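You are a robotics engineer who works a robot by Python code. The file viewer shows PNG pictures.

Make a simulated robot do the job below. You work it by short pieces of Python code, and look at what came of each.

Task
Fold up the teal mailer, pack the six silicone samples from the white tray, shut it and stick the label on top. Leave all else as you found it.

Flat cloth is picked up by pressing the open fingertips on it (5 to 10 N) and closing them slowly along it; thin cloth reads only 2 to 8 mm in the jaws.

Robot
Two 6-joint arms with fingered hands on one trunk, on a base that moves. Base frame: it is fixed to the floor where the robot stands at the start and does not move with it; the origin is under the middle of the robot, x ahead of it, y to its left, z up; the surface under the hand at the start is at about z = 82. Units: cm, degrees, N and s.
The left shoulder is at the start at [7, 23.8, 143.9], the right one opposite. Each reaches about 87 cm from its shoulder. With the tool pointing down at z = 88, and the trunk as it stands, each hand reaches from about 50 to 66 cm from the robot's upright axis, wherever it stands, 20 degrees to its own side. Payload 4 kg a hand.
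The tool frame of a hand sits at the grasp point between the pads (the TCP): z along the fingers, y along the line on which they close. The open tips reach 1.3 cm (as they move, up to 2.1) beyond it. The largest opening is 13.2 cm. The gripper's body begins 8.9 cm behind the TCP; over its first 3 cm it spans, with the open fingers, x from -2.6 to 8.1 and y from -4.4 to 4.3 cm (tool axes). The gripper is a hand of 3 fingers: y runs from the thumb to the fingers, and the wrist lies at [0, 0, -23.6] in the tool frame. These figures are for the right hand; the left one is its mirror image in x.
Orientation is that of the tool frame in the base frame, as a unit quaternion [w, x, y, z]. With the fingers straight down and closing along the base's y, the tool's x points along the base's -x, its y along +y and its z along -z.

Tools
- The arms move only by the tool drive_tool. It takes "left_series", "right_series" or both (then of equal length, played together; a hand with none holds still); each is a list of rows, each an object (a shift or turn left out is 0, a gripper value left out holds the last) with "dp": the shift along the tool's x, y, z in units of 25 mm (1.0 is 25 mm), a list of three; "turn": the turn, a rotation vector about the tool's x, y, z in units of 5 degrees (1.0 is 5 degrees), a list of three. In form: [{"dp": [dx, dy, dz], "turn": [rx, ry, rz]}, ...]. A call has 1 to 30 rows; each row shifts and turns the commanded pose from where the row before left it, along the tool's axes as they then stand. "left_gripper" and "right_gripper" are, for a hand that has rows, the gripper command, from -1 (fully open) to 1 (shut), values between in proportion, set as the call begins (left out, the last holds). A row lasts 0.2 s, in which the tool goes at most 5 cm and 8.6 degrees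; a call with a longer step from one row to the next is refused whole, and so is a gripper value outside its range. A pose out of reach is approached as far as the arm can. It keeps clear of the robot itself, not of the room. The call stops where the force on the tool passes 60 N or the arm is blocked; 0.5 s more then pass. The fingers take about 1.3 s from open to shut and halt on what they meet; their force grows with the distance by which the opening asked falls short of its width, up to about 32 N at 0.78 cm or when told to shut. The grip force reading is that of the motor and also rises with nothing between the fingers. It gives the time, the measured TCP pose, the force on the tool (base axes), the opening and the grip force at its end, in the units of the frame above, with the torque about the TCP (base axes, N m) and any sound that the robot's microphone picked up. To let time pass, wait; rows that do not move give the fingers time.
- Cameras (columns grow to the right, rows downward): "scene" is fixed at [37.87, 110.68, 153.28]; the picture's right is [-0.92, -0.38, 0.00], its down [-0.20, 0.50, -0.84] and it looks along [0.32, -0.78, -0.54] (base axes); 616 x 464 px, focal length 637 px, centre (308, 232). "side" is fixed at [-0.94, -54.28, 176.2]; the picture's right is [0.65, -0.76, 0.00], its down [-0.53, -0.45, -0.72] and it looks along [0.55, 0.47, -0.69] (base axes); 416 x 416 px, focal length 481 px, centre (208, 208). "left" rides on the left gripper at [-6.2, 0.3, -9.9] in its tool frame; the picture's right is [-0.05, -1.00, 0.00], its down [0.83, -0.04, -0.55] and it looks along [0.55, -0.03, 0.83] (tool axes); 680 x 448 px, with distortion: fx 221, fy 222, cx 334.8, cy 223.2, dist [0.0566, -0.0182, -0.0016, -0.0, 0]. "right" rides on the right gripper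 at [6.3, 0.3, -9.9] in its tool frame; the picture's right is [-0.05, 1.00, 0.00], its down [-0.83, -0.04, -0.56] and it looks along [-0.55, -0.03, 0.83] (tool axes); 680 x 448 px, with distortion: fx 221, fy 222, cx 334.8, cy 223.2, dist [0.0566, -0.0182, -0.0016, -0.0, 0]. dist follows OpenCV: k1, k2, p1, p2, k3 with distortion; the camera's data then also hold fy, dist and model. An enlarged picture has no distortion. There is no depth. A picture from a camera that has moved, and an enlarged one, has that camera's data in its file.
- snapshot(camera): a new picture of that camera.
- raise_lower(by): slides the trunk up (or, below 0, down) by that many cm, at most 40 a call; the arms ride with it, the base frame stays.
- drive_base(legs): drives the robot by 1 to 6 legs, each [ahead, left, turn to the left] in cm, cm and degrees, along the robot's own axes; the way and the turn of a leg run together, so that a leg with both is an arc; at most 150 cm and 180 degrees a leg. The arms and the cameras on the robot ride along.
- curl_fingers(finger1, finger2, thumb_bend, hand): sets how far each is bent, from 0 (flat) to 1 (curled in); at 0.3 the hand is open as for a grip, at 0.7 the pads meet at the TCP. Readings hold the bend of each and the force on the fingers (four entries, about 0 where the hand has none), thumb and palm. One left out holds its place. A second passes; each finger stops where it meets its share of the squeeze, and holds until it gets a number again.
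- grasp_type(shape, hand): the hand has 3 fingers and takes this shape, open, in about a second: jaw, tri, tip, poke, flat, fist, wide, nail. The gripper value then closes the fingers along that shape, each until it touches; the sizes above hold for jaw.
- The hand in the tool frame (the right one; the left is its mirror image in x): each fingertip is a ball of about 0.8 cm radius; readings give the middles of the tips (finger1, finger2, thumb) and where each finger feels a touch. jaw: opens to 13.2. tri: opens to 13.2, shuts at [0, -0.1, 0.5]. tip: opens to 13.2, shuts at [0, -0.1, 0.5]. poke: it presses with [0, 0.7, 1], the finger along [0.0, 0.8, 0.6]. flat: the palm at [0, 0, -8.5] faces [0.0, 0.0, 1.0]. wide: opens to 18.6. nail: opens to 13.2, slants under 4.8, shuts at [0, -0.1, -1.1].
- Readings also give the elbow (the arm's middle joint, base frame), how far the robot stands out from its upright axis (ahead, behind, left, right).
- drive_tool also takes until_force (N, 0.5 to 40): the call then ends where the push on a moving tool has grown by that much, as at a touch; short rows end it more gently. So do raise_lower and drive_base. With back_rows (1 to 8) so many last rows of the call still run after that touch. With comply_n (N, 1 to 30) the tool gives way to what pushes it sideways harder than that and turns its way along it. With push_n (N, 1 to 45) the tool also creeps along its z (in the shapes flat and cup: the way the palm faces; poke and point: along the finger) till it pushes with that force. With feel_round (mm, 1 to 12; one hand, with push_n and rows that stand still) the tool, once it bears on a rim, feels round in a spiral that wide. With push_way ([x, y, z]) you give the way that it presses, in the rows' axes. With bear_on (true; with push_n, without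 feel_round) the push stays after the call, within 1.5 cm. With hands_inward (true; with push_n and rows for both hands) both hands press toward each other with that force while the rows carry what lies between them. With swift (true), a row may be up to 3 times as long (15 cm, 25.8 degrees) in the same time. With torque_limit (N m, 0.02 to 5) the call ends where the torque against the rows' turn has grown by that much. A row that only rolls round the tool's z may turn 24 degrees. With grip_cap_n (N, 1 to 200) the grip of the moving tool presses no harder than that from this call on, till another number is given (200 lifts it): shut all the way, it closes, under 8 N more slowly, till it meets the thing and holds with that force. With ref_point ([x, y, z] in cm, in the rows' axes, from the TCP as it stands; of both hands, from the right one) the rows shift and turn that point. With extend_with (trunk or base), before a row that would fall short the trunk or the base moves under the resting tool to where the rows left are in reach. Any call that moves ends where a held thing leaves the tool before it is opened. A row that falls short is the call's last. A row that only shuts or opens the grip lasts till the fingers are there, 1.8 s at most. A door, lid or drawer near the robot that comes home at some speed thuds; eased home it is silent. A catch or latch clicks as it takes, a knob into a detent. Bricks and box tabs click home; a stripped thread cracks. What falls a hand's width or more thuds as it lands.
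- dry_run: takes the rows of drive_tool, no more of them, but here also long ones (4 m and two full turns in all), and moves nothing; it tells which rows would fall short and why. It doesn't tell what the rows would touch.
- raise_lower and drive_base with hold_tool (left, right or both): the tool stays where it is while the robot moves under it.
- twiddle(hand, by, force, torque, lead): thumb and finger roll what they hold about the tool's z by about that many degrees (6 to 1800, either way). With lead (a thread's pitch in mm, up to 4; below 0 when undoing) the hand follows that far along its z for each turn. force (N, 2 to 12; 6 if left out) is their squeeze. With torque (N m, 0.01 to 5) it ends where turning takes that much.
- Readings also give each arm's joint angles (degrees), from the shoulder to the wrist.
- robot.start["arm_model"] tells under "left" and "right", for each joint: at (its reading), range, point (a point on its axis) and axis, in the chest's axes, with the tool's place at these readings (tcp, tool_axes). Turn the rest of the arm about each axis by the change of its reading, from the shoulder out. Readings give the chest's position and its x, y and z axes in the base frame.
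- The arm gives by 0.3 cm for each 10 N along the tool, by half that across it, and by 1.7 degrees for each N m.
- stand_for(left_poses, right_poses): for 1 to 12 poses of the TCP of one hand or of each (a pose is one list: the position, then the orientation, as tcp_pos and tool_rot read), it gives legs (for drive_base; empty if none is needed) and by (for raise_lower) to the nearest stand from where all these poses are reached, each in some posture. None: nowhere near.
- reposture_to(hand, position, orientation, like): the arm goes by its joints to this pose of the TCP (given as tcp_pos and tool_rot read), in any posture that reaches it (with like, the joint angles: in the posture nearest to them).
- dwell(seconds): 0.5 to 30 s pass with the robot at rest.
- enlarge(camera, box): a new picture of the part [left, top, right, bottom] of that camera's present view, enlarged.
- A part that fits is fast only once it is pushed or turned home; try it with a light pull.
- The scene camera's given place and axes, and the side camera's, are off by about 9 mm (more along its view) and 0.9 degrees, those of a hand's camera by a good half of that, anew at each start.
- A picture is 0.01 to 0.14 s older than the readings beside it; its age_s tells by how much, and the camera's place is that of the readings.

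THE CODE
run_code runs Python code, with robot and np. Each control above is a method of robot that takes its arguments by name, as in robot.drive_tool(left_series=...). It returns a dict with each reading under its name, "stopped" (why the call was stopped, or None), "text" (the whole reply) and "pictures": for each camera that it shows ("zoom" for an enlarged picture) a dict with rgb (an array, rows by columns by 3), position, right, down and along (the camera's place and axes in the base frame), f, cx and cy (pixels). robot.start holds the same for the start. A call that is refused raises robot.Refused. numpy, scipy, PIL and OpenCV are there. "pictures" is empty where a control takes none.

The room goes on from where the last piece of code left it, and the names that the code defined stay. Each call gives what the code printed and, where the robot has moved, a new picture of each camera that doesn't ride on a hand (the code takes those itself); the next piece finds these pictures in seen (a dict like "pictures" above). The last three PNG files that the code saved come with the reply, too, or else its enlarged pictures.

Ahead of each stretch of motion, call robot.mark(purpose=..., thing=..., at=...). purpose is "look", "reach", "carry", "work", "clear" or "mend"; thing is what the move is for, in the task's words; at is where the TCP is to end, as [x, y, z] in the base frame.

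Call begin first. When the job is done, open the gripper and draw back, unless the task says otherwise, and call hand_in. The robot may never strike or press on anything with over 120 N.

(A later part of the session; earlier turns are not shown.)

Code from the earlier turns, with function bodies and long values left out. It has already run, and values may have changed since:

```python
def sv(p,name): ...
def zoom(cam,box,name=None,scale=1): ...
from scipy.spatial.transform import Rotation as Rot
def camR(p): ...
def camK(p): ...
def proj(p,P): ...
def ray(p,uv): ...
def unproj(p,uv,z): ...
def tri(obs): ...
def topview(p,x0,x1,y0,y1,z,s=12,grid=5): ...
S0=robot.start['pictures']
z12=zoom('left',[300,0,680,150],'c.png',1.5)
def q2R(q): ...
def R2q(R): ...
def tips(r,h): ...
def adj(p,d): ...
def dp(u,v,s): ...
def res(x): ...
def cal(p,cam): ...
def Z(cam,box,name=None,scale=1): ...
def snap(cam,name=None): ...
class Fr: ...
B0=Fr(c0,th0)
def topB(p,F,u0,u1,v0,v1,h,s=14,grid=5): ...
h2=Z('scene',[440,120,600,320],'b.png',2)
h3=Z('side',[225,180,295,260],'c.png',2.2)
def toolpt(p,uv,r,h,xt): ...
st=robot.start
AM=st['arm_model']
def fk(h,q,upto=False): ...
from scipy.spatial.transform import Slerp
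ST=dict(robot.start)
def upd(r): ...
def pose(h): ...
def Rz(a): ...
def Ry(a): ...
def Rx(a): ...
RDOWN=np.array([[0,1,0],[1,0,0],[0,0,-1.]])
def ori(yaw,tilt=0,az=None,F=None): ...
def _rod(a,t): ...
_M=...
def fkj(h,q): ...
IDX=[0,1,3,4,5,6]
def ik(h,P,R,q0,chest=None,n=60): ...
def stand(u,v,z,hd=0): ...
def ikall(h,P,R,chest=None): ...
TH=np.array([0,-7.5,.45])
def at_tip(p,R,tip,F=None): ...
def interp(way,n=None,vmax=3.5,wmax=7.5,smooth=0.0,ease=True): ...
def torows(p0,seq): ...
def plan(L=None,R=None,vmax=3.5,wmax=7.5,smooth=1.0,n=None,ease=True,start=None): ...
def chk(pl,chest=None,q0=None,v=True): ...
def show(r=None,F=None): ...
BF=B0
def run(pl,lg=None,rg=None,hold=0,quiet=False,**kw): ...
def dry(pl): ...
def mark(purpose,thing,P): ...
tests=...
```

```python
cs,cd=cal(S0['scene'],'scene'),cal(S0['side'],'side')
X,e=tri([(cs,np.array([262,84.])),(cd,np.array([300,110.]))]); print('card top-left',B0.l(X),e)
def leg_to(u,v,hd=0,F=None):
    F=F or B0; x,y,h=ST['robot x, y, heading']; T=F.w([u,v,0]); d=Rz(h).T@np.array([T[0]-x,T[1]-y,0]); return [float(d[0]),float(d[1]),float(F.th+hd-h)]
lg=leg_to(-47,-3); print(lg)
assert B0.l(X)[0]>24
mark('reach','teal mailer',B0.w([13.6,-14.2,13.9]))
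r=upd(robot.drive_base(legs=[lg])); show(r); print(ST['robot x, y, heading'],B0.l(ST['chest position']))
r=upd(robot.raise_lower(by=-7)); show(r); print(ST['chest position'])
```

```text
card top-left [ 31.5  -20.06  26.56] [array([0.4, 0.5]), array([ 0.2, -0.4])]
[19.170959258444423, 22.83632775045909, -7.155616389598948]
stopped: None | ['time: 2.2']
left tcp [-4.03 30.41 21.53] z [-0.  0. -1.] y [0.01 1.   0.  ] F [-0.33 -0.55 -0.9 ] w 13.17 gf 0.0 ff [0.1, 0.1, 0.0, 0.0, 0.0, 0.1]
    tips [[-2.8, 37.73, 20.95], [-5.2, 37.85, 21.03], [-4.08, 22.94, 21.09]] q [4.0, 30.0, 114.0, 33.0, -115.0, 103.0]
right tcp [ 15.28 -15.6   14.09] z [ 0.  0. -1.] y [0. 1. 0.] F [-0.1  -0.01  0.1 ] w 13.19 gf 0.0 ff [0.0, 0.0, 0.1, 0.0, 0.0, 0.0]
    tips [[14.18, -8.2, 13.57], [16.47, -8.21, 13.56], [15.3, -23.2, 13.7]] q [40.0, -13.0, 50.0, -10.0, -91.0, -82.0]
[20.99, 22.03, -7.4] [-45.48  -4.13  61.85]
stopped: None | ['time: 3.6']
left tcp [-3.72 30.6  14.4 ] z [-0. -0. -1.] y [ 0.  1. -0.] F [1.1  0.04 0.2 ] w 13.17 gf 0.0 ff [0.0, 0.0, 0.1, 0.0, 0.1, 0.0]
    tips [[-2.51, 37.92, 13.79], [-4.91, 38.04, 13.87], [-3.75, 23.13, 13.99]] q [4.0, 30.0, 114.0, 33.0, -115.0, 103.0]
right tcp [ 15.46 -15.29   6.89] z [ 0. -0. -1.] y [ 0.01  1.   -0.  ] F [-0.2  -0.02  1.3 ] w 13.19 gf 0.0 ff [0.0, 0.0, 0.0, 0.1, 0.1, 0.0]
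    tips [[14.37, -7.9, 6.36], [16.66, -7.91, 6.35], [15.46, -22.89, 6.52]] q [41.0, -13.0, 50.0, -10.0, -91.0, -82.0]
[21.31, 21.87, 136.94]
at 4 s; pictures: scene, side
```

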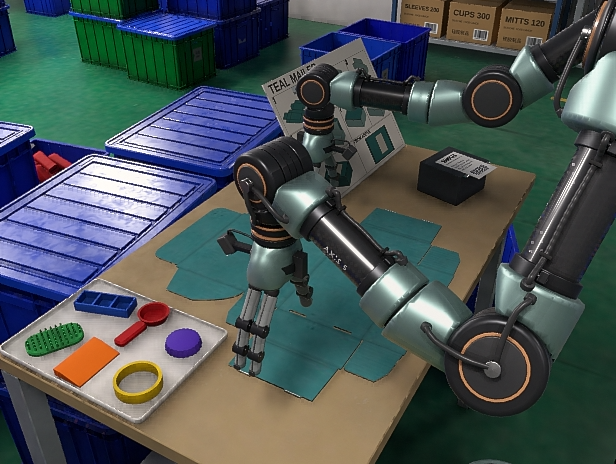

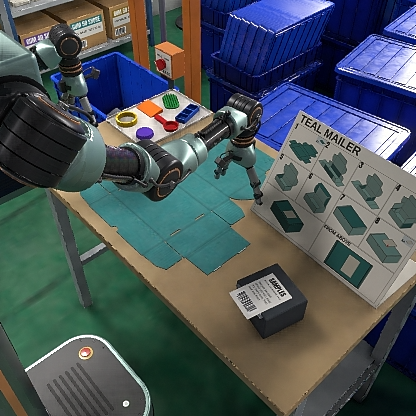

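```python
pl0=snap('left'); pr0=snap('right')
Rh=ori(90,20); Ph=at_tip([0,-6,2.2],Rh,[0,.8,.5])
Rl=ori(-8,15); Pl=at_tip([-17.2,10,3.5],Rl,[0,-2.3,-1])
pl=plan(L=[(Pl,Rl)],R=[(Ph,Rh)])
chk(pl); dry(pl)
im=np.vstack([pl0['rgb'],pr0['rgb']]); sv(im,'a.png')
```

```text
left rows 15 bad [(11, np.float64(0.6)), (12, np.float64(3.3)), (13, np.float64(5.7)), (14, np.float64(6.5))] maxstep 10 end [-33. -23. 124. -20. -73. -27.] min [ -33.  -23.  114.  -20. -114.  -27.] max [  3.  27. 126.  30. -73.  98.]
right rows 15 bad [] maxstep 4 end [  8. -20.  85.   0. -93. -88.] min [  8. -20.  50. -10. -94. -88.] max [ 40. -13.  85.   0. -90. -81.]
left hand would fall short: row 9, 10, 11, 12, 13, 14, 15 (row 9: the arm would meet the robot's body; short by 0.4 cm and 1.0 degrees; no clear posture reaches the last pose from here; it does with the base -7.1 cm ahead and -7.1 to the left; it does with the tool turned by [-25.0, -15.0, -6.0] degrees about the base axes; with extend_with the robot looks for a place from which the rows are in reach)
right hand would fall short: row 4, 5, 6, 7, 8, 9, 10, 11, 12, 13, 14, 15 (row 4: the arm would meet the robot's body; short by 1.1 cm and 1.0 degrees; no clear posture reaches the last pose from
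at 4 s; pictures: scene, side, a.png
```

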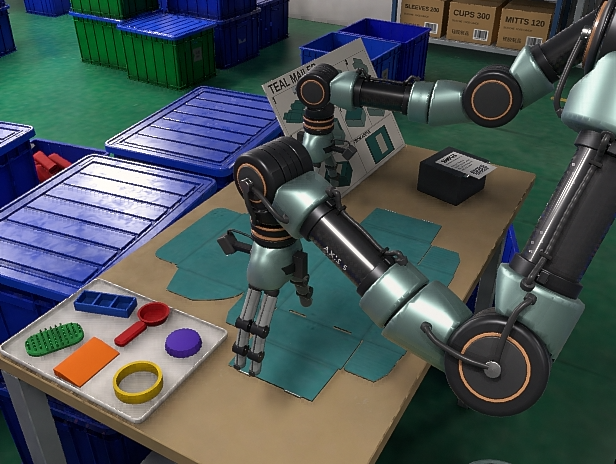

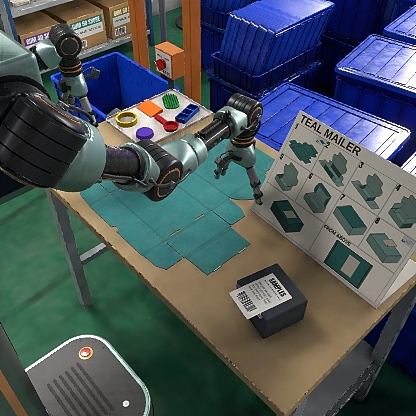

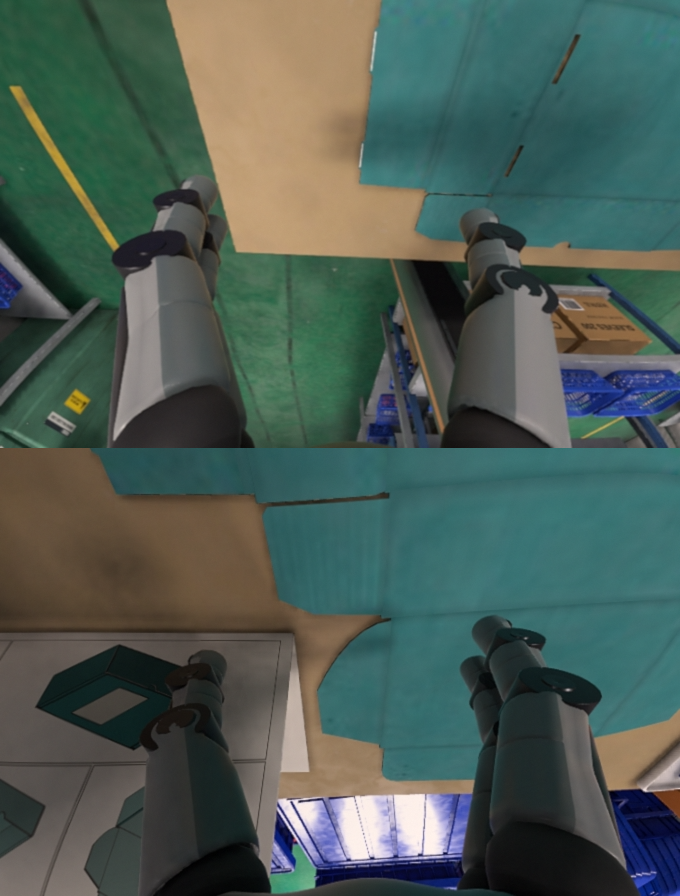

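```python
import re
def fkw(h,q):
    p,r,_,_=fkj(h,q); Rh_=Rz(ST['robot x, y, heading'][2]); return Rh_@p+np.array(ST['chest position']),Rh_@r
def dryq(h,seq):
    r=robot.dry_run(**{h+'_series':torows(pose(h),seq)}); return r
h='left'; qc=np.array(ST['left_joint angles'])
for el in(50,90):
  for q1 in(-30,-15,0,15,30,45,60):
    qa=np.array([q1,8,0,el,20,-70,60.]); seq=[fkw(h,qc+(qa-qc)*t) for t in np.linspace(0,1,9)[1:]]
    rolls=np.linspace(8,-22.5,22); 
    for q2 in rolls:
        q=qa.copy(); q[1]=q2; seq.append(fkw(h,q))
    r=dryq(h,seq); m=re.search(r'row (\d+): ([^;]*);',r['text'])
    print(el,q1,(round(rolls[int(m.group(1))-9],1) if int(m.group(1))>8 else 'early',m.group(2)) if m else r['text'][:80])
print(r.keys())
```

```text
50 -30 (np.float64(0.7), "the arm would meet the robot's body")
50 -15 (np.float64(-10.9), "the arm would meet the robot's body")
50 0 (np.float64(-10.9), "the arm would meet the robot's body")
50 15 (np.float64(-10.9), "the arm would meet the robot's body")
50 30 (np.float64(-13.8), "the arm would meet the robot's body")
50 45 (np.float64(-18.1), "the arm would meet the robot's body")
50 60 (np.float64(-21.0), "the arm would meet the robot's body")
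90 -30 (np.float64(-9.4), "the arm would meet the robot's body")
90 -15 (np.float64(-10.9), "the arm would meet the robot's body")
90 0 (np.float64(-10.9), "the arm would meet the robot's body")
90 15 (np.float64(-10.9), "the arm would meet the robot's body")
90 30 (np.float64(-13.8), "the arm would meet the robot's body")
90 45 (np.float64(-18.1), "the arm would meet the robot's body")
90 60 (np.float64(-22.5), "the arm would meet the robot's body")
dict_keys(['stopped', 'text', 'left hand would fall short', 'left fingertips at the last pose, as now bent (base frame)', 'pictures'])
at 4 s; pictures: scene, side
```

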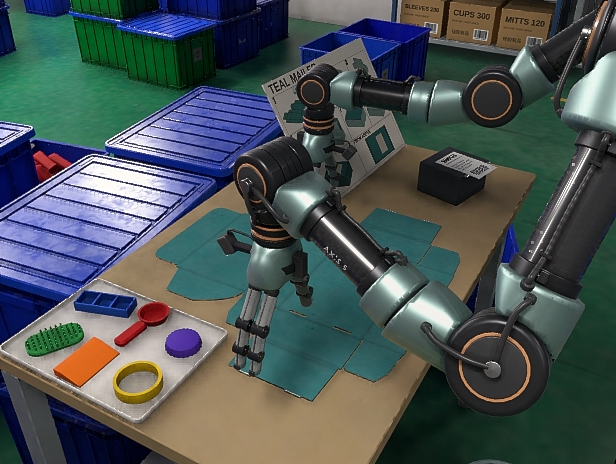

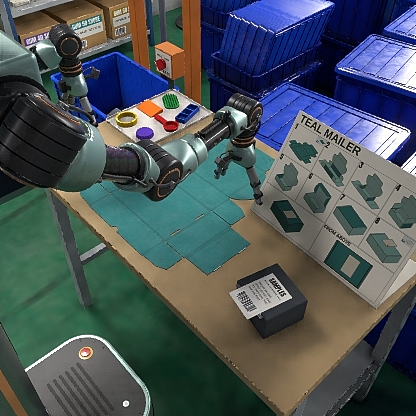

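```python
def rollmin(q1): return np.interp(q1,[-35,-15,15,30,45,60],[-6,-9.5,-9.5,-12.4,-16.7,-19.6])
def chk(pl,chest=None,q0=None,v=True):
    out={}
    for h,seq in pl.items():
        q=np.array((q0 or {}).get(h,ST[h+'_joint angles']),float); bad=[]; mx=0; qs=[]
        for i,(P,R) in enumerate(seq):
            q2,e=ik(h,P,R,q,chest); mx=max(mx,np.abs(q2-q).max()); q=q2; qs.append(q)
            if e>.15: bad.append((i,float(round(e,1))))
        qs=np.array(qs); out[h]=q
        if v: print(h,'rows',len(seq),'bad',bad,'rollmargin',round((qs[:,1]-rollmin(qs[:,0])).min(),1),'maxstep',round(mx),'end',q[IDX].round(),'min',qs.min(0)[IDX].round(),'max',qs.max(0)[IDX].round())
    return out
Rh=ori(0,42,90); Ph=at_tip([1.5,-7.5,2.2],Rh,[-1.2,.8,.5])
for yaw,tilt in[(-30,30),(-35,35),(-40,30),(-35,45),(-45,25)]:
    Rl=ori(yaw,tilt); Pl=at_tip([-17.2,10.5,3.0],Rl,[0,-2.3,-1])
    pl=plan(L=[(Pl,Rl)],R=[(Ph,Rh)])
    print(yaw,tilt); chk(pl); r=robot.dry_run(**{h+'_series':torows(pose(h),s) for h,s in pl.items()}); print({k:v for k,v in r.items() if 'short' in k})
```

```text
-30 30
left rows 18 bad [] rollmargin -10.9 maxstep 9 end [-40. -17. 126.   8. -62. -46.] min [ -40.  -17.  114.   -2. -114.  -46.] max [  3.  28. 131.  30. -62.  99.]
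right rows 18 bad [] rollmargin 2.2 maxstep 5 end [  9.  -7.  81.  35. -89.   1.] min [  9. -13.  47.  -9. -98. -79.] max [ 41.  -7.  81.  35. -89.   1.]
{'left hand would fall short': "row 13, 14, 15, 16, 17, 18 (row 13: the arm would meet the robot's body; short by 1.4 cm and 7.0 degrees; no clear posture reaches the last pose from here; it does with the base -7.1 cm ahead and -7.1 to the left; it does with the tool turned by [-9.0, -12.0, 0.0] degrees about the base axes; with extend_with the robot looks for a place from which the rows are in reach)"}
-35 35
left rows 19 bad [] rollmargin -4.4 maxstep 9 end [-42. -10. 125.  18. -58. -50.] min [ -42.  -10.  114.    2. -114.  -50.] max [  3.  28. 132.  30. -58.  99.]
right rows 19 bad [] rollmargin 2.1 maxstep 5 end [  9.  -7.  81.  35. -89.   1.] min [  9. -13.  47.  -9. -98. -79.] max [ 41.  -7.  81.  35. -89.   1.]
{'left hand would fall short': "row 15, 16, 17, 18, 19 (row 15: the arm would meet the robot's body; short by 0.6 cm and 3.0 degrees; the last pose is in reach with the trunk moved by 5.0 cm; with extend_with the robot looks for a place from which the rows are in reach)"}
-40 30
left rows 19 bad [] rollmargin -5.7 maxstep 9 end [-38. -12. 125.  14. -67. -52.] min [ -38.  -12.  114.    4. -114.  -52.] max [  3.  28. 131.  30. -67.  99.]
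right rows 19 bad [] rollmargin 2.1 maxstep 5 end [  9.  -7.  81.  35. -89.   1.] min [  9. -13.  47.  -9. -98. -79.] max [ 41.  -7.  81.  35. -89.   1.]
{'left hand would fall short': "row 16, 17, 18, 19 (row 16: the arm would meet the robot's body; short by 1.3 cm and 7.0 degrees; the last pose is in reach with the trunk moved by 10.0 cm; with extend_with the robot looks for a place from which the rows are in reach)"}
-35 45
left rows 19 bad [] rollmargin 2.3 maxstep 11 end [-45.  -4. 123.  34. -45. -56.] min [ -45.   -4.  115.    3. -114.  -56.] max [  3.  28. 133.  34. -45.  99.]
right rows 19 bad [] rollmargin 2.1 maxstep 5 end [  9.  -7.  81.  35. -89.   1.] min [  9. -13.  47.  -9. -98. -79.] max [ 41.  -7.  81.  35. -89.   1.]
{}
-45 25
left rows 20 bad [] rollmargin -8.0 maxstep 9 end [-35. -14. 125.   9. -75. -56.] min [ -35.  -14.  114.    5. -114.  -56.] max [  3.  28. 130.  31. -75.  99.]
right rows 20 bad [] rollmargin 2.1 maxstep 4 end [  9.  -7.  81.  35. -89.   1.] min [  9. -13.  47.  -9. -98. -79.] max [ 41.  -7.  81.  35. -89.   1.]
{'left hand would fall short': "row 16, 17, 18, 19, 20 (row 16: the arm would meet the robot's body; short by 0.3 cm and 2.0 degrees; the last pose is in reach with the trunk moved by 10.0 cm; with extend_with the robot looks for a place from which the rows are in reach)"}
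at 4 s; pictures: scene, side
```

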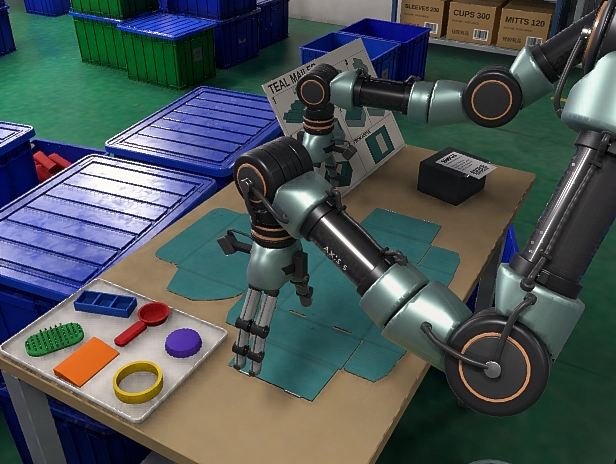

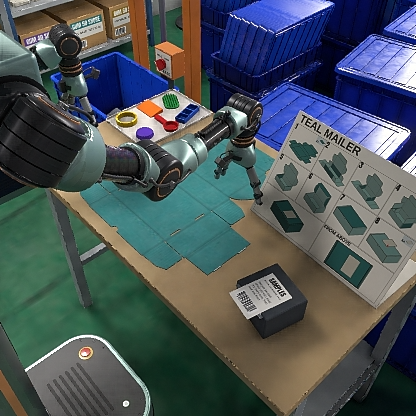

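```python
Rl=ori(-35,42); Pl=at_tip([-17.2,11.2,4.5],Rl,[0,-2.3,-.5])
pl=plan(L=[(Pl,Rl)],R=[(Ph,Rh)],wmax=8.4); chk(pl)
r=robot.dry_run(**{h+'_series':torows(pose(h),s) for h,s in pl.items()}); print({k:v for k,v in r.items() if 'short' in k})
mark('reach','teal mailer front wall',Pl)
r=upd(robot.grasp_type(shape='nail',hand='left')); print(ST['left_fingertips'],ST['left_gripper_width'])
pl=plan(L=[(Pl,Rl)],R=[(Ph,Rh)],wmax=8.4)
r=run(pl,lg=0.52,rg=0.95)
print(ST['left_fingertips'],ST['left_bend'],ST['right_fingertips'],ST['right_bend'])
print(B0.l(Pl),B0.l(Ph),ST['chest position'],r['pictures'].keys())
pL=snap('left','l.png'); pR=snap('right','r.png')
```

```text
left rows 17 bad [] rollmargin 3.3 maxstep 11 end [-46.  -3. 128.  29. -51. -50.] min [ -46.   -3.  115.    4. -114.  -50.] max [  3.  28. 135.  30. -51.  98.]
right rows 17 bad [] rollmargin 2.2 maxstep 5 end [  9.  -7.  81.  35. -89.   1.] min [  9. -13.  47.  -9. -98. -79.] max [ 41.  -7.  81.  35. -89.   1.]
{}
[[-1.19, 7.33, 0.59], [1.21, 7.44, 0.52], [0.01, -7.47, 0.43]] 13.17
stopped: None | ['time: 9.1', "left joints allow a turn about the tool's z of: [120.0, -220.0]", "right joints allow a turn about the tool's z of: [170.0, -170.0]"]
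left tcp [-15.71   9.94   5.69] z [ 0.55 -0.38 -0.74] y [ 0.61 -0.42  0.67] F [ 0.68  0.19 -0.4 ] w 3.19 gf 0.0 ff [0.0, 0.0, 0.0, 0.0, 0.0, 0.1]
    tips [[-15.49, 8.33, 8.11], [-14.12, 10.31, 8.07], [-17.89, 11.45, 4.93]] q [-46.0, -3.0, 129.0, 29.0, -51.0, -50.0]
right tcp [ 0.62 -7.15  3.55] z [-0.    0.67 -0.74] y [ 1.  0. -0.] F [-0.25  0.37 -0.1 ] w 1.62 gf 0.2 ff [0.1, 0.0, 0.0, 0.0, 0.0, 0.0]
    tips [[1.94, -5.86, 3.83], [2.01, -7.55, 2.28], [-1.54, -6.8, 3.18]] q [8.0, -7.0, 82.0, 35.0, -90.0, 1.0]
[[-1.2, 2.44, -1.06], [1.2, 2.41, -1.04], [-0.01, -2.48, -1.21]] [0.65, 0.65, 0.49] [[1.14, 1.33, 0.65], [-1.15, 1.4, 0.66], [0.01, -2.15, 0.52]] [0.66, 0.66, 0.63]
[-15.53  10.03   5.67] [ 0.7  -6.94  3.37] [21.2, 21.91, 136.88] dict_keys([])
at 9 s; pictures: scene, side, l.png, r.png
```

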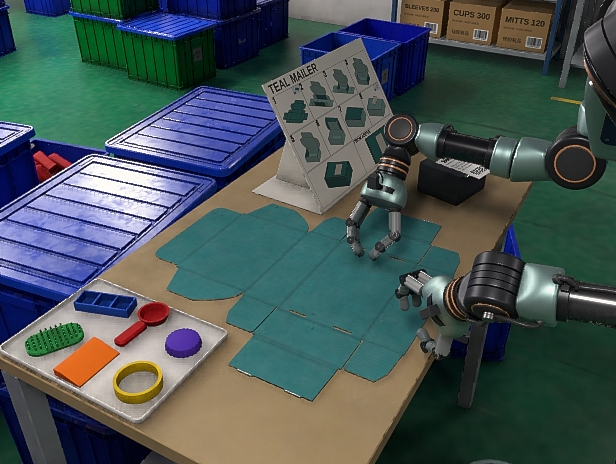

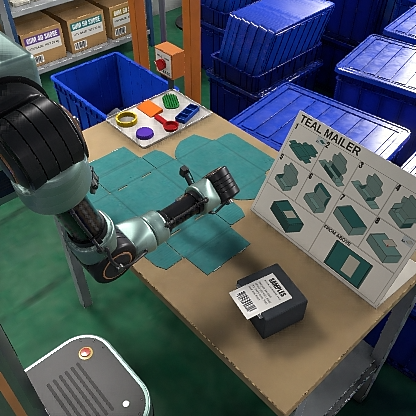

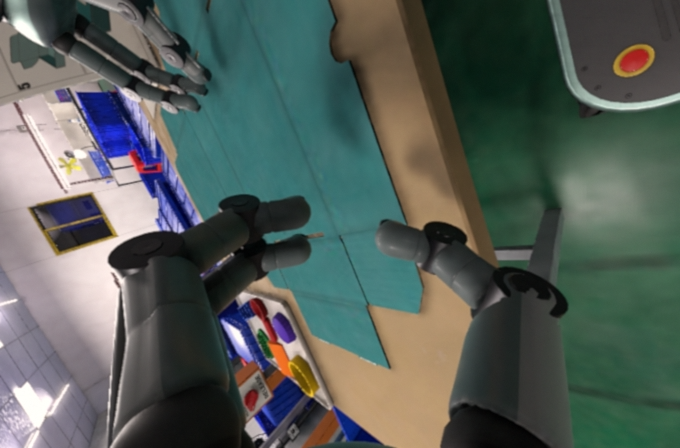

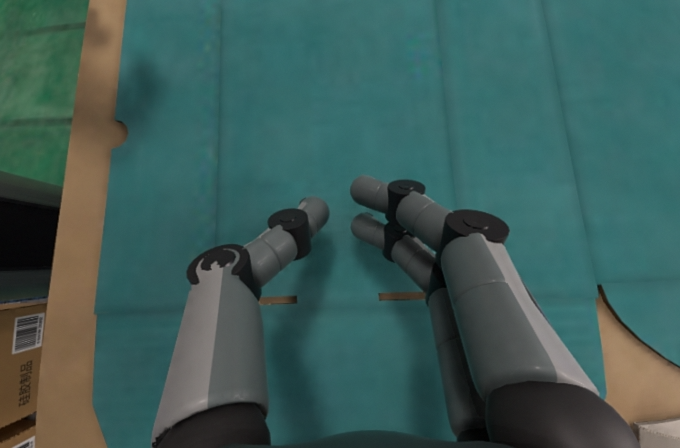

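```python
e1=Z('left',[360,190,580,340],'a.png',1.5)
e2=Z('right',[180,150,520,340],'b.png',1.5)
e3=Z('scene',[335,195,455,320],'c.png',2)
print(ST['right_gripper_width'])
```

```text
1.62
at 9 s; pictures: a.png, b.png, c.png
```

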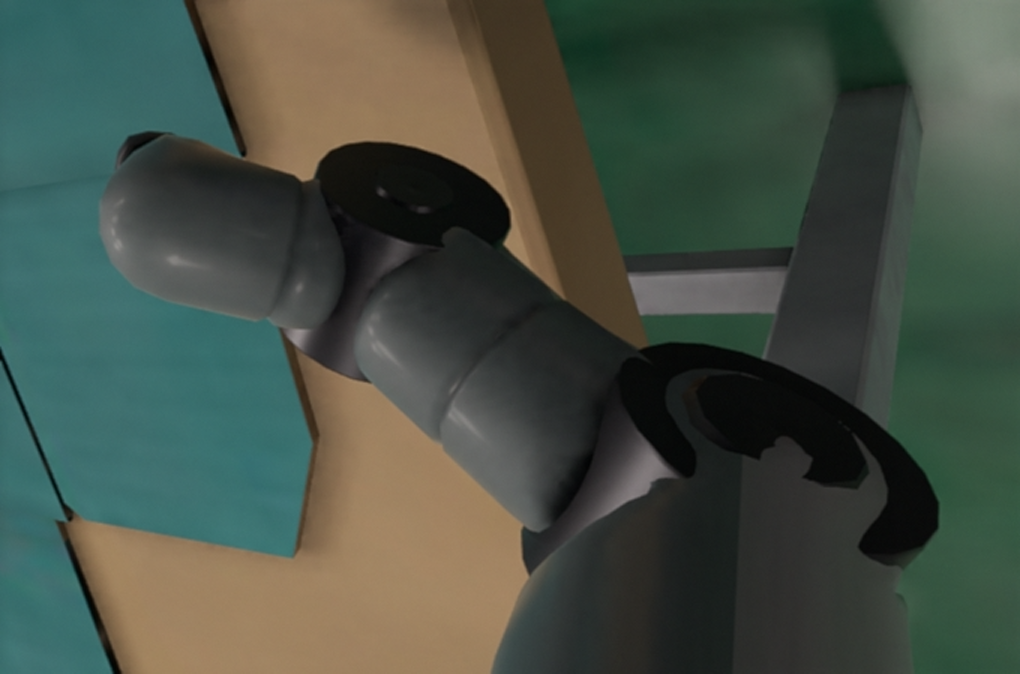

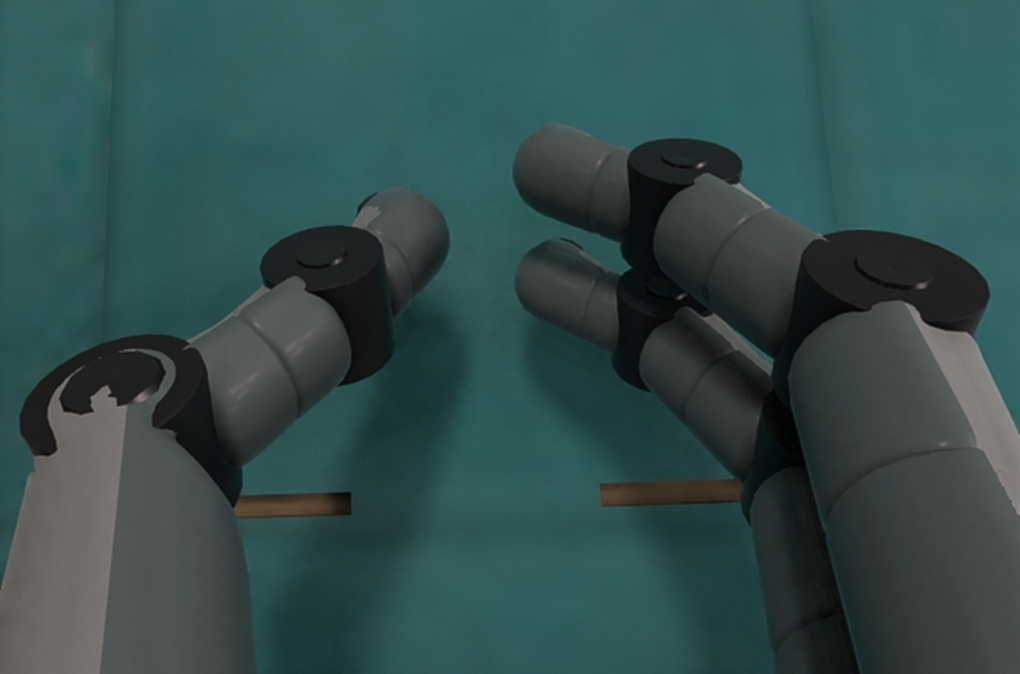

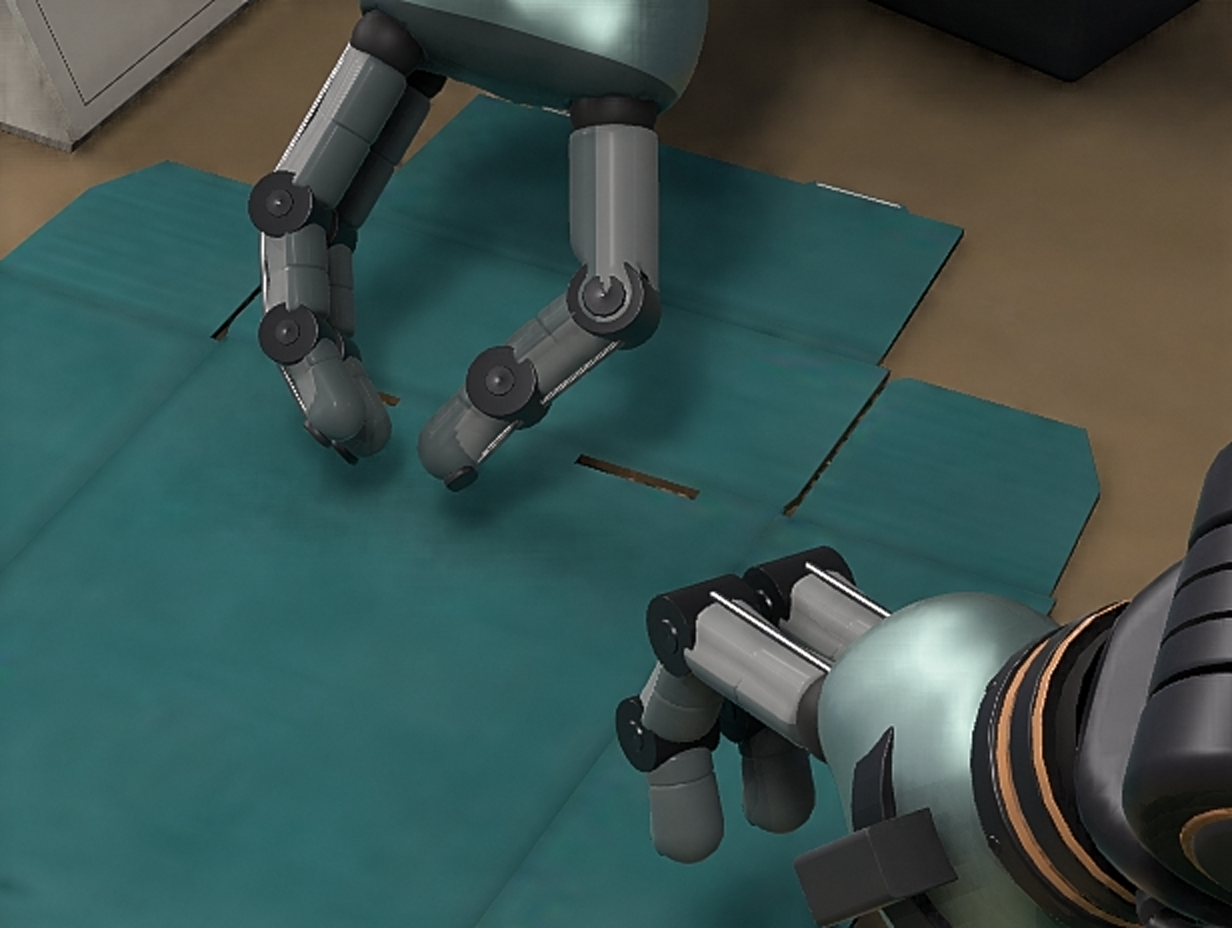

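```python
for nm,uv,xt in [('j2',(778,428),-1.05),('j3',(413,189),-1.0),('ball',(185,220),0),('nail',(140,135),-.3)]:
    print('L thumb',nm,toolpt(e1,dp(*uv,1.5),ST,'left',xt))
for nm,uv,xt in [('t j2',(113,378),1.05),('t j3',(321,255),1.0),('t ball',(402,235),0),('f j2',(893,268),2.25),('f j3',(683,159),2.2),('f ball',(561,170),1.2)]:
    print('R',nm,toolpt(e2,dp(*uv,1.5),ST,'right',xt))
for nm,uv,xt in [('t j1',(615,110),0),('t j2',(604,297),1.05),('t j3',(499,381),1.0),('t ball',(449,447),0),('t nailtip',(452,488),0),('t nailtop',(472,468),0),('f j1',(387,42),1.2),('f j2',(279,203),2.25),('f j3',(288,332),2.2),('f ball',(336,410),1.2),('f nailtip',(328,445),1.2),('f nailtop',(306,421),1.2)]:
    print('R scene',nm,toolpt(e3,dp(*uv,2),ST,'right',xt))
for nm,uv,xt in [('f j2',(668,633),2.25),('f j3',(634,734),2.2),('f ball',(687,828),1.2)]:
    print('L scene',nm,toolpt(e3,dp(*uv,2),ST,'left',xt))
e4=Z('left',[100,170,330,330],'a.png',1.5)
e5=Z('scene',[345,235,395,270],'b.png',1.5)
```

```text
L thumb j2 [-1.05 -5.85 -4.55]
L thumb j3 [-1.   -4.34 -1.54]
L thumb ball [ 0.   -2.39 -0.88]
L thumb nail [-0.3  -2.06  0.35]
R t j2 [ 1.05 -4.69 -3.88]
R t j3 [ 1.   -2.68 -1.27]
R t ball [ 0.   -1.73  0.88]
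R f j2 [ 2.25  3.99 -4.  ]
R f j3 [ 2.2   2.6  -1.08]
R f ball [1.2  1.15 0.81]
R scene t j1 [ 0.   -2.94 -8.98]
R scene t j2 [ 1.05 -4.59 -4.12]
R scene t j3 [ 1.   -2.68 -1.33]
R scene t ball [ 0.   -1.67  0.54]
R scene t nailtip [ 0.   -2.1   1.52]
R scene t nailtop [ 0.   -2.43  0.88]
R scene f j1 [ 1.2   3.09 -8.91]
R scene f j2 [ 2.25  4.03 -3.94]
R scene f j3 [ 2.2   2.66 -0.83]
R scene f ball [1.2  1.11 0.62]
R scene f nailtip [1.2  1.   1.53]
R scene f nailtop [1.2  1.78 1.11]
L scene f j2 [ 2.25  6.1  -5.24]
L scene f j3 [ 2.2   4.58 -2.23]
L scene f ball [ 1.2   2.45 -1.11]
at 9 s; pictures: a.png, b.png
```

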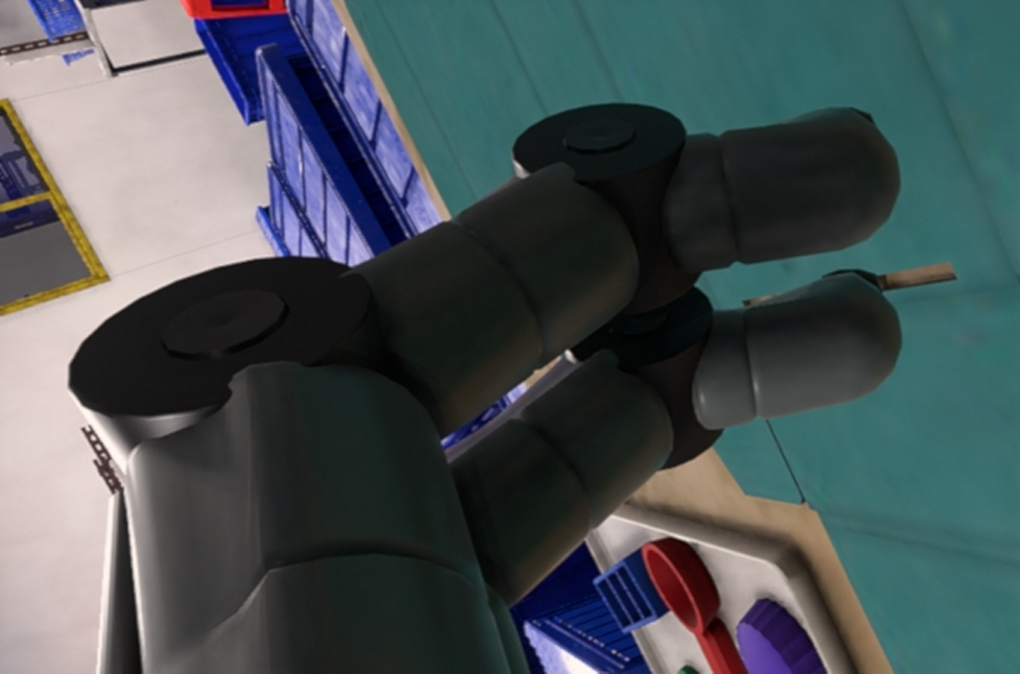

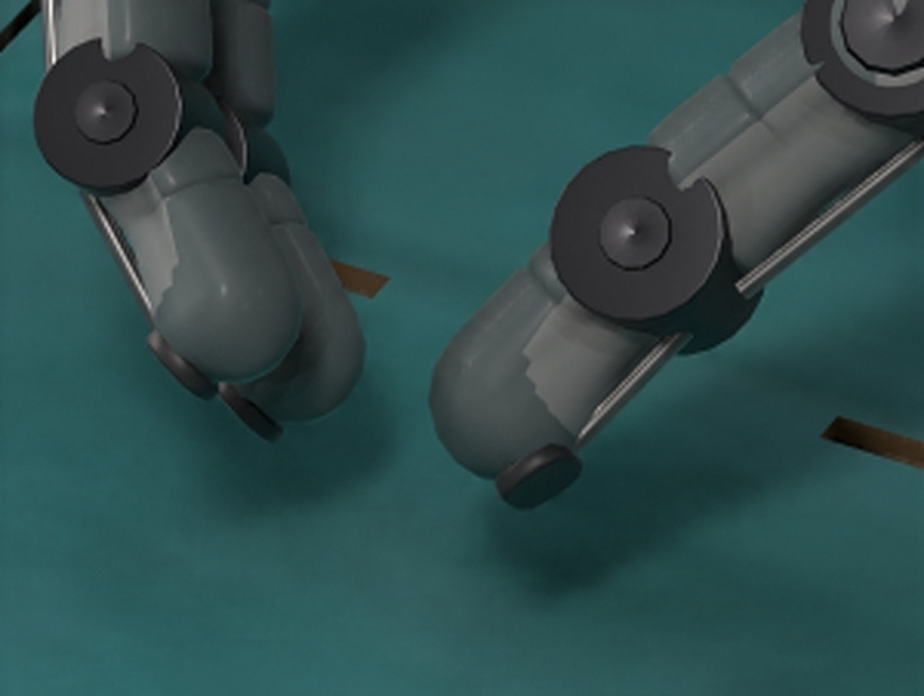

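```python
for nm,p,pts in [('R',pR,[(88,60),(77,200),(63,400)]),('L',pL,[(400,10),(440,150),(478,260)])]:
    print(nm,B0.l(unproj(p,pts,81.95)))
sv(topB(pR,B0,-24,16,-22,14,0.2,22),'a.png')
mark('reach','teal mailer',B0.w([0.6,-7.2,1.9]))
r=upd(robot.curl_fingers(thumb_bend=0.3,hand='right')); show(r); print(ST['right_fingertips'],ST['right_bend'])
```

```text
R [[-18.6    6.5   -0.05]
 [-18.14  -4.51  -0.05]
 [-17.49 -17.35  -0.05]]
L [[-19.17   1.05  -0.05]
 [-19.07   8.19  -0.05]
 [-19.19  15.09  -0.05]]
stopped: None | ['time: 10.7']
left tcp [-15.7    9.94   5.68] z [ 0.55 -0.38 -0.74] y [ 0.61 -0.42  0.67] F [ 0.17  0.22 -0.7 ] w 3.19 gf 0.2 ff [0.0, 0.1, 0.1, 0.1, 0.0, 0.0]
    tips [[-15.48, 8.33, 8.1], [-14.11, 10.31, 8.06], [-17.88, 11.45, 4.92]] q [-46.0, -3.0, 129.0, 29.0, -51.0, -50.0]
right tcp [ 0.62 -7.18  3.51] z [-0.    0.67 -0.74] y [ 1.  0. -0.] F [-0.25 -0.43  0.4 ] w 6.32 gf 0.0 ff [0.0, 0.1, 0.1, 0.0, 0.0, 0.0]
    tips [[1.62, -5.91, 3.86], [1.62, -7.65, 2.26], [-6.06, -6.75, 3.03]] q [8.0, -7.0, 82.0, 35.0, -90.0, 1.0]
[[1.17, 1.0, 0.59], [-1.19, 1.0, 0.6], [0.0, -6.68, 0.67]] [0.69, 0.69, 0.34]
at 11 s; pictures: scene, side, a.png
```

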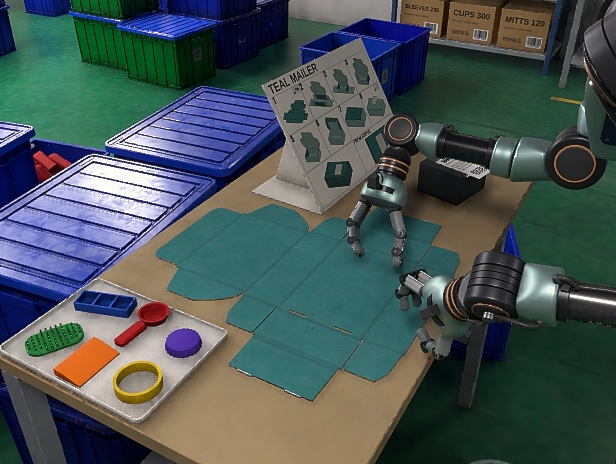

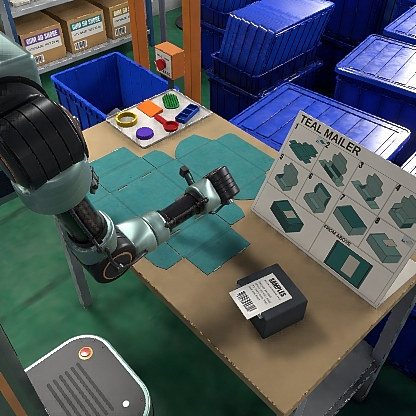

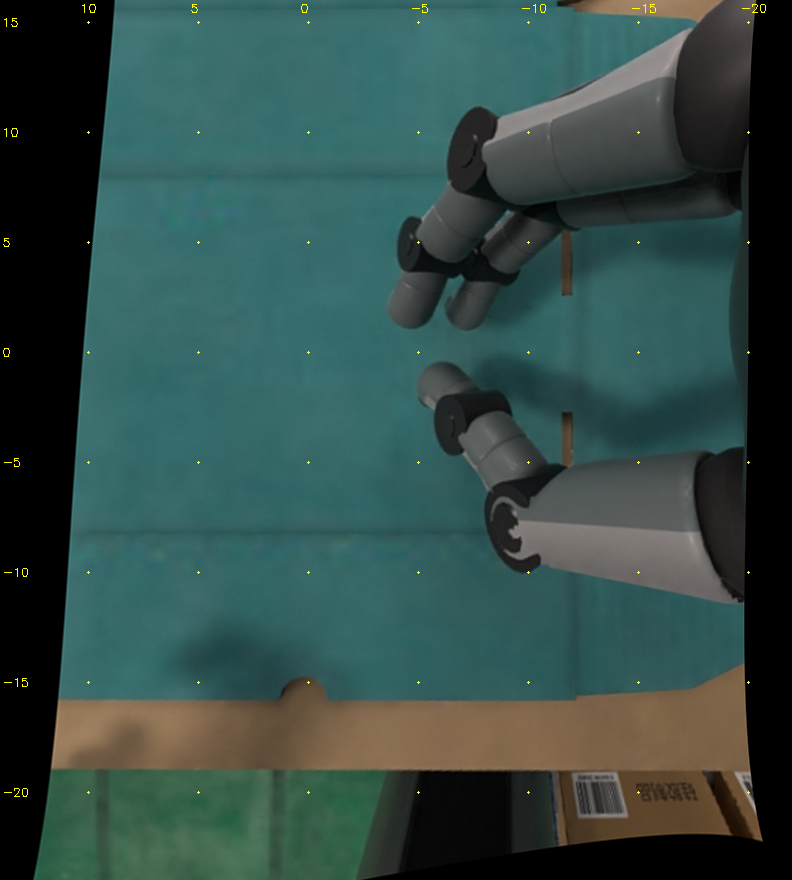

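```python
r=robot.snapshot(camera='right'); print(r.keys()); print(r['text'][:300])
def rotabout(pz,axis,ang,pt,F=None):
    F=F or BF; Q=Rot.from_rotvec(F.d(axis)*np.radians(ang)).as_matrix(); c=F.w(pt); return c+Q@(pz[0]-c),Q@pz[1]
def shift(pz,d,F=None): return pz[0]+(F or BF).d(d),pz[1]
TT=np.array([0,-7.47,.43]); F2=np.array([-1.19,1.0,.6])
Rh=B0.R@Ry(-7.0)@B0.R.T@ori(0,46,90)
print('heights',(Rh@TT)[2],(Rh@F2)[2])
Ph=at_tip([-7.0,-7.8,1.25],Rh,TT); print(B0.l(Ph+Rh@F2),B0.l(Ph-23.6*Rh[:,2]))
hold0=(Ph,Rh); hold1=shift(hold0,[-14.8,0,0]); B1=Fr(B0.w([-14.8,0,0]),B0.th)
hold2=rotabout(hold1,[0,1,0],-20,[-4.4,0,0],B1); print(B1.l(hold2[0]+hold2[1]@TT),B1.l(hold2[0]+hold2[1]@F2))
pl=plan(R=[hold0,hold1,hold2],smooth=0); chk(pl)
def dr(pl):
    r=robot.dry_run(**{h+'_series':torows(pose(h),s)[:30] for h,s in pl.items()}); print('dry',{k:v[:260] for k,v in r.items() if 'short' in k})
dr(pl)
```

```text
dict_keys(['stopped', 'text', 'taken', 'pictures'])
taken
heights -1.2068406069273918 -1.1414527131303507
[ 1.53 -8.5   1.32] [ -1.62 -25.09  18.73]
[-7.27 -7.8   0.29] [ 0.72 -8.5   3.26]
right rows 10 bad [] rollmargin -0.5 maxstep 7 end [-33.  -7. 114.  47. -68. -30.] min [-33.  -7.  82.  38. -87. -30.] max [  7.  -4. 114.  47. -68.  -2.]
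dry {}
at 11 s; pictures: scene, side
```

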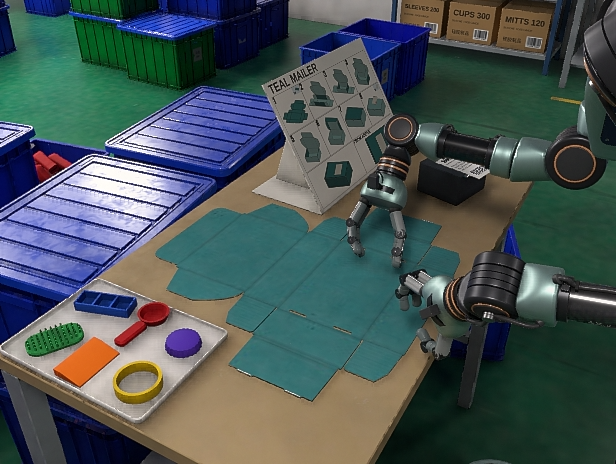

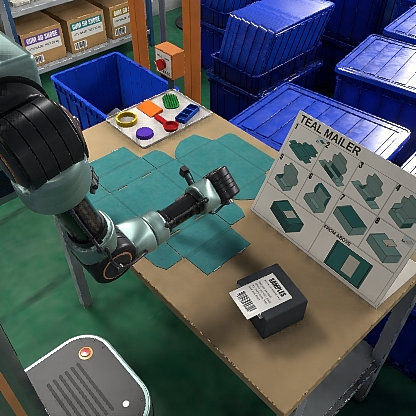

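```python
mark('reach','teal mailer',hold0[0])
pl=plan(R=[shift(hold0,[0,0,.4]),shift(hold0,[0,0,-.9])],vmax=0.5,wmax=3,smooth=0,ease=False)
r=run(pl,until_force=6)
print({k:v for k,v in r.items() if k.startswith('right')})
```

```text
stopped: stopped in row 6 (right hand): the force on the tool changed by as much as was asked; the commanded pose now lies on the row's line, as far along as the tool got | ['time: 12.6', "right joints allow a turn about the tool's z of: [170.0, -160.0]", "stopped in row 6 (right hand): the force on the tool changed by as much as was asked; the commanded pose now lies on the row's line, as far along as the tool got"]
left tcp [-15.7    9.93   5.69] z [ 0.55 -0.38 -0.74] y [ 0.61 -0.42  0.67] F [-0.91  0.79 -0.6 ] w 3.19 gf 0.0 ff [0.0, 0.1, 0.0, 0.0, 0.0, 0.1]
    tips [[-15.48, 8.32, 8.11], [-14.11, 10.3, 8.07], [-17.88, 11.44, 4.93]] q [-46.0, -3.0, 129.0, 29.0, -51.0, -50.0]
right tcp [ 0.28 -8.07  2.3 ] z [ 0.09  0.72 -0.69] y [ 0.99 -0.    0.12] F [-0.06  0.5   0.2 ] w 8.02 gf 0.4 ff [0.0, 1.1, 0.0, 0.1, 0.1, 0.0]
    tips [[1.22, -6.83, 2.85], [1.44, -8.62, 1.25], [-8.01, -8.04, 1.35]] q [4.0, -4.0, 83.0, 42.0, -83.0, -7.0]
{'right_tcp_pos': [65.9, 11.96, 84.3], 'right_tool_rot': [-0.214, 0.674, 0.626, 0.329], 'right_wrist_force': [0.0, 0.5, 0.2], 'right_torque': [-0.01, -0.05, -0.02], 'right_gripper_width': 8.02, 'right_grasp_force': 0.4, 'right_shape': 'fingers', 'right_bend': [0.69, 0.69, 0.23], 'right_finger forces': [0.0, 1.1, 0.0, 0.1, 0.1, 0.0], 'right_fingertips': [[1.17, 1.0, 0.59], [-1.24, 1.02, 0.43], [0.07, -8.34, -0.04]], 'right_touch': [None, [-1.58, 0.75, 1.52], None], 'right_joint angles': [4.3, -4.0, 0.0, 83.0, 42.3, -83.0, -6.9], 'right_elbow': [30.36, -1.23, 105.43], "right joints allow a turn about the tool's z of":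 [170.0, -160.0]}
at 13 s; pictures: scene, side
```

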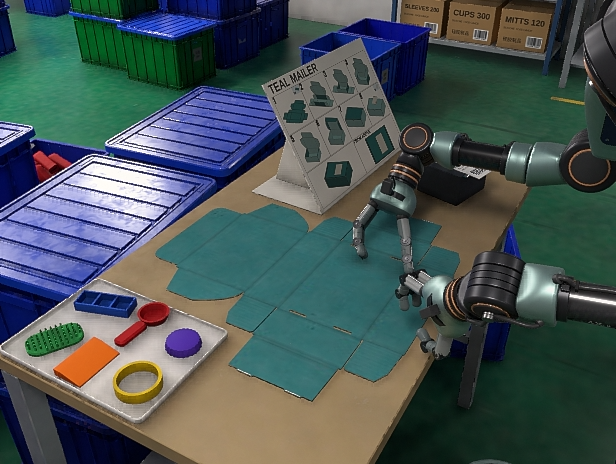

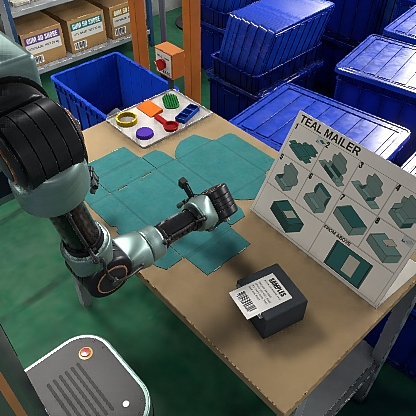

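```python
pR=snap('right','r.png')
e3=Z('scene',[335,195,435,290],'c.png',1.6)
print(proj(e3,tips(ST,'right'))*1.6, proj(pR,tips(ST,'right')))
print(r['text'])
```

```text
[[310.04 452.64]
 [330.13 467.89]
 [676.12 588.92]] [[362.05 188.15]
 [361.95 227.36]
 [188.32 219.93]]
time: 12.6
left_tcp_pos: [52.29, 31.81, 87.69]
left_tool_rot: [0.328, 0.852, 0.38, 0.145]
left_wrist_force: [-0.8, 0.9, -0.6]
left_torque: [-0.02, -0.02, 0.0]
left_gripper_width: 3.19
left_grasp_force: 0.0
left_shape: nail
left_bend: [0.65, 0.65, 0.49]
left_finger forces: [0.0, 0.1, 0.0, 0.0, 0.0, 0.1]
left_fingertips: [[-1.2, 2.44, -1.06], [1.2, 2.41, -1.04], [-0.01, -2.48, -1.21]]
left_joint angles: [-46.4, -3.1, 0.0, 128.6, 29.1, -50.7, -49.8]
left_elbow: [10.06, 45.71, 112.67]
right_tcp_pos: [65.9, 11.96, 84.3]
right_tool_rot: [-0.214, 0.674, 0.626, 0.329]
right_wrist_force: [0.0, 0.5, 0.2]
right_torque: [-0.01, -0.05, -0.02]
right_gripper_width: 8.02
right_grasp_force: 0.4
right_shape: fingers
right_bend: [0.69, 0.69, 0.23]
right_finger forces: [0.0, 1.1, 0.0, 0.1, 0.1, 0.0]
right_fingertips: [[1.17, 1.0, 0.59], [-1.24, 1.02, 0.43], [0.07, -8.34, -0.04]]
right_touch: [-, [-1.58, 0.75, 1.52], -]
right_joint angles: [4.3, -4.0, 0.0, 83.0, 42.3, -83.0, -6.9]
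right_elbow: [30.36, -1.23, 105.43]
right joints allow a turn about the tool's z of: [170.0, -160.0]
trunk travel left (down, up): [-81.5, 12.5]
robot x, y, heading: [21.03, 22.06, -7.4]
stands out: [50.8, 26.9, 29.5, 29.6]
chest position: [21.21, 21.9, 136.87]
chest axes: [[0.9918, -0.1279, -0.0009], [0.1279, 0.9918, 0.0], [0.0009, -0.0001, 1.0]]
stopped in row 6 (right hand): the force on the tool changed by as much as was asked; the commanded pose now lies on the row's line, as far along as the tool got
at 13 s; pictures: r.png, c.png
```

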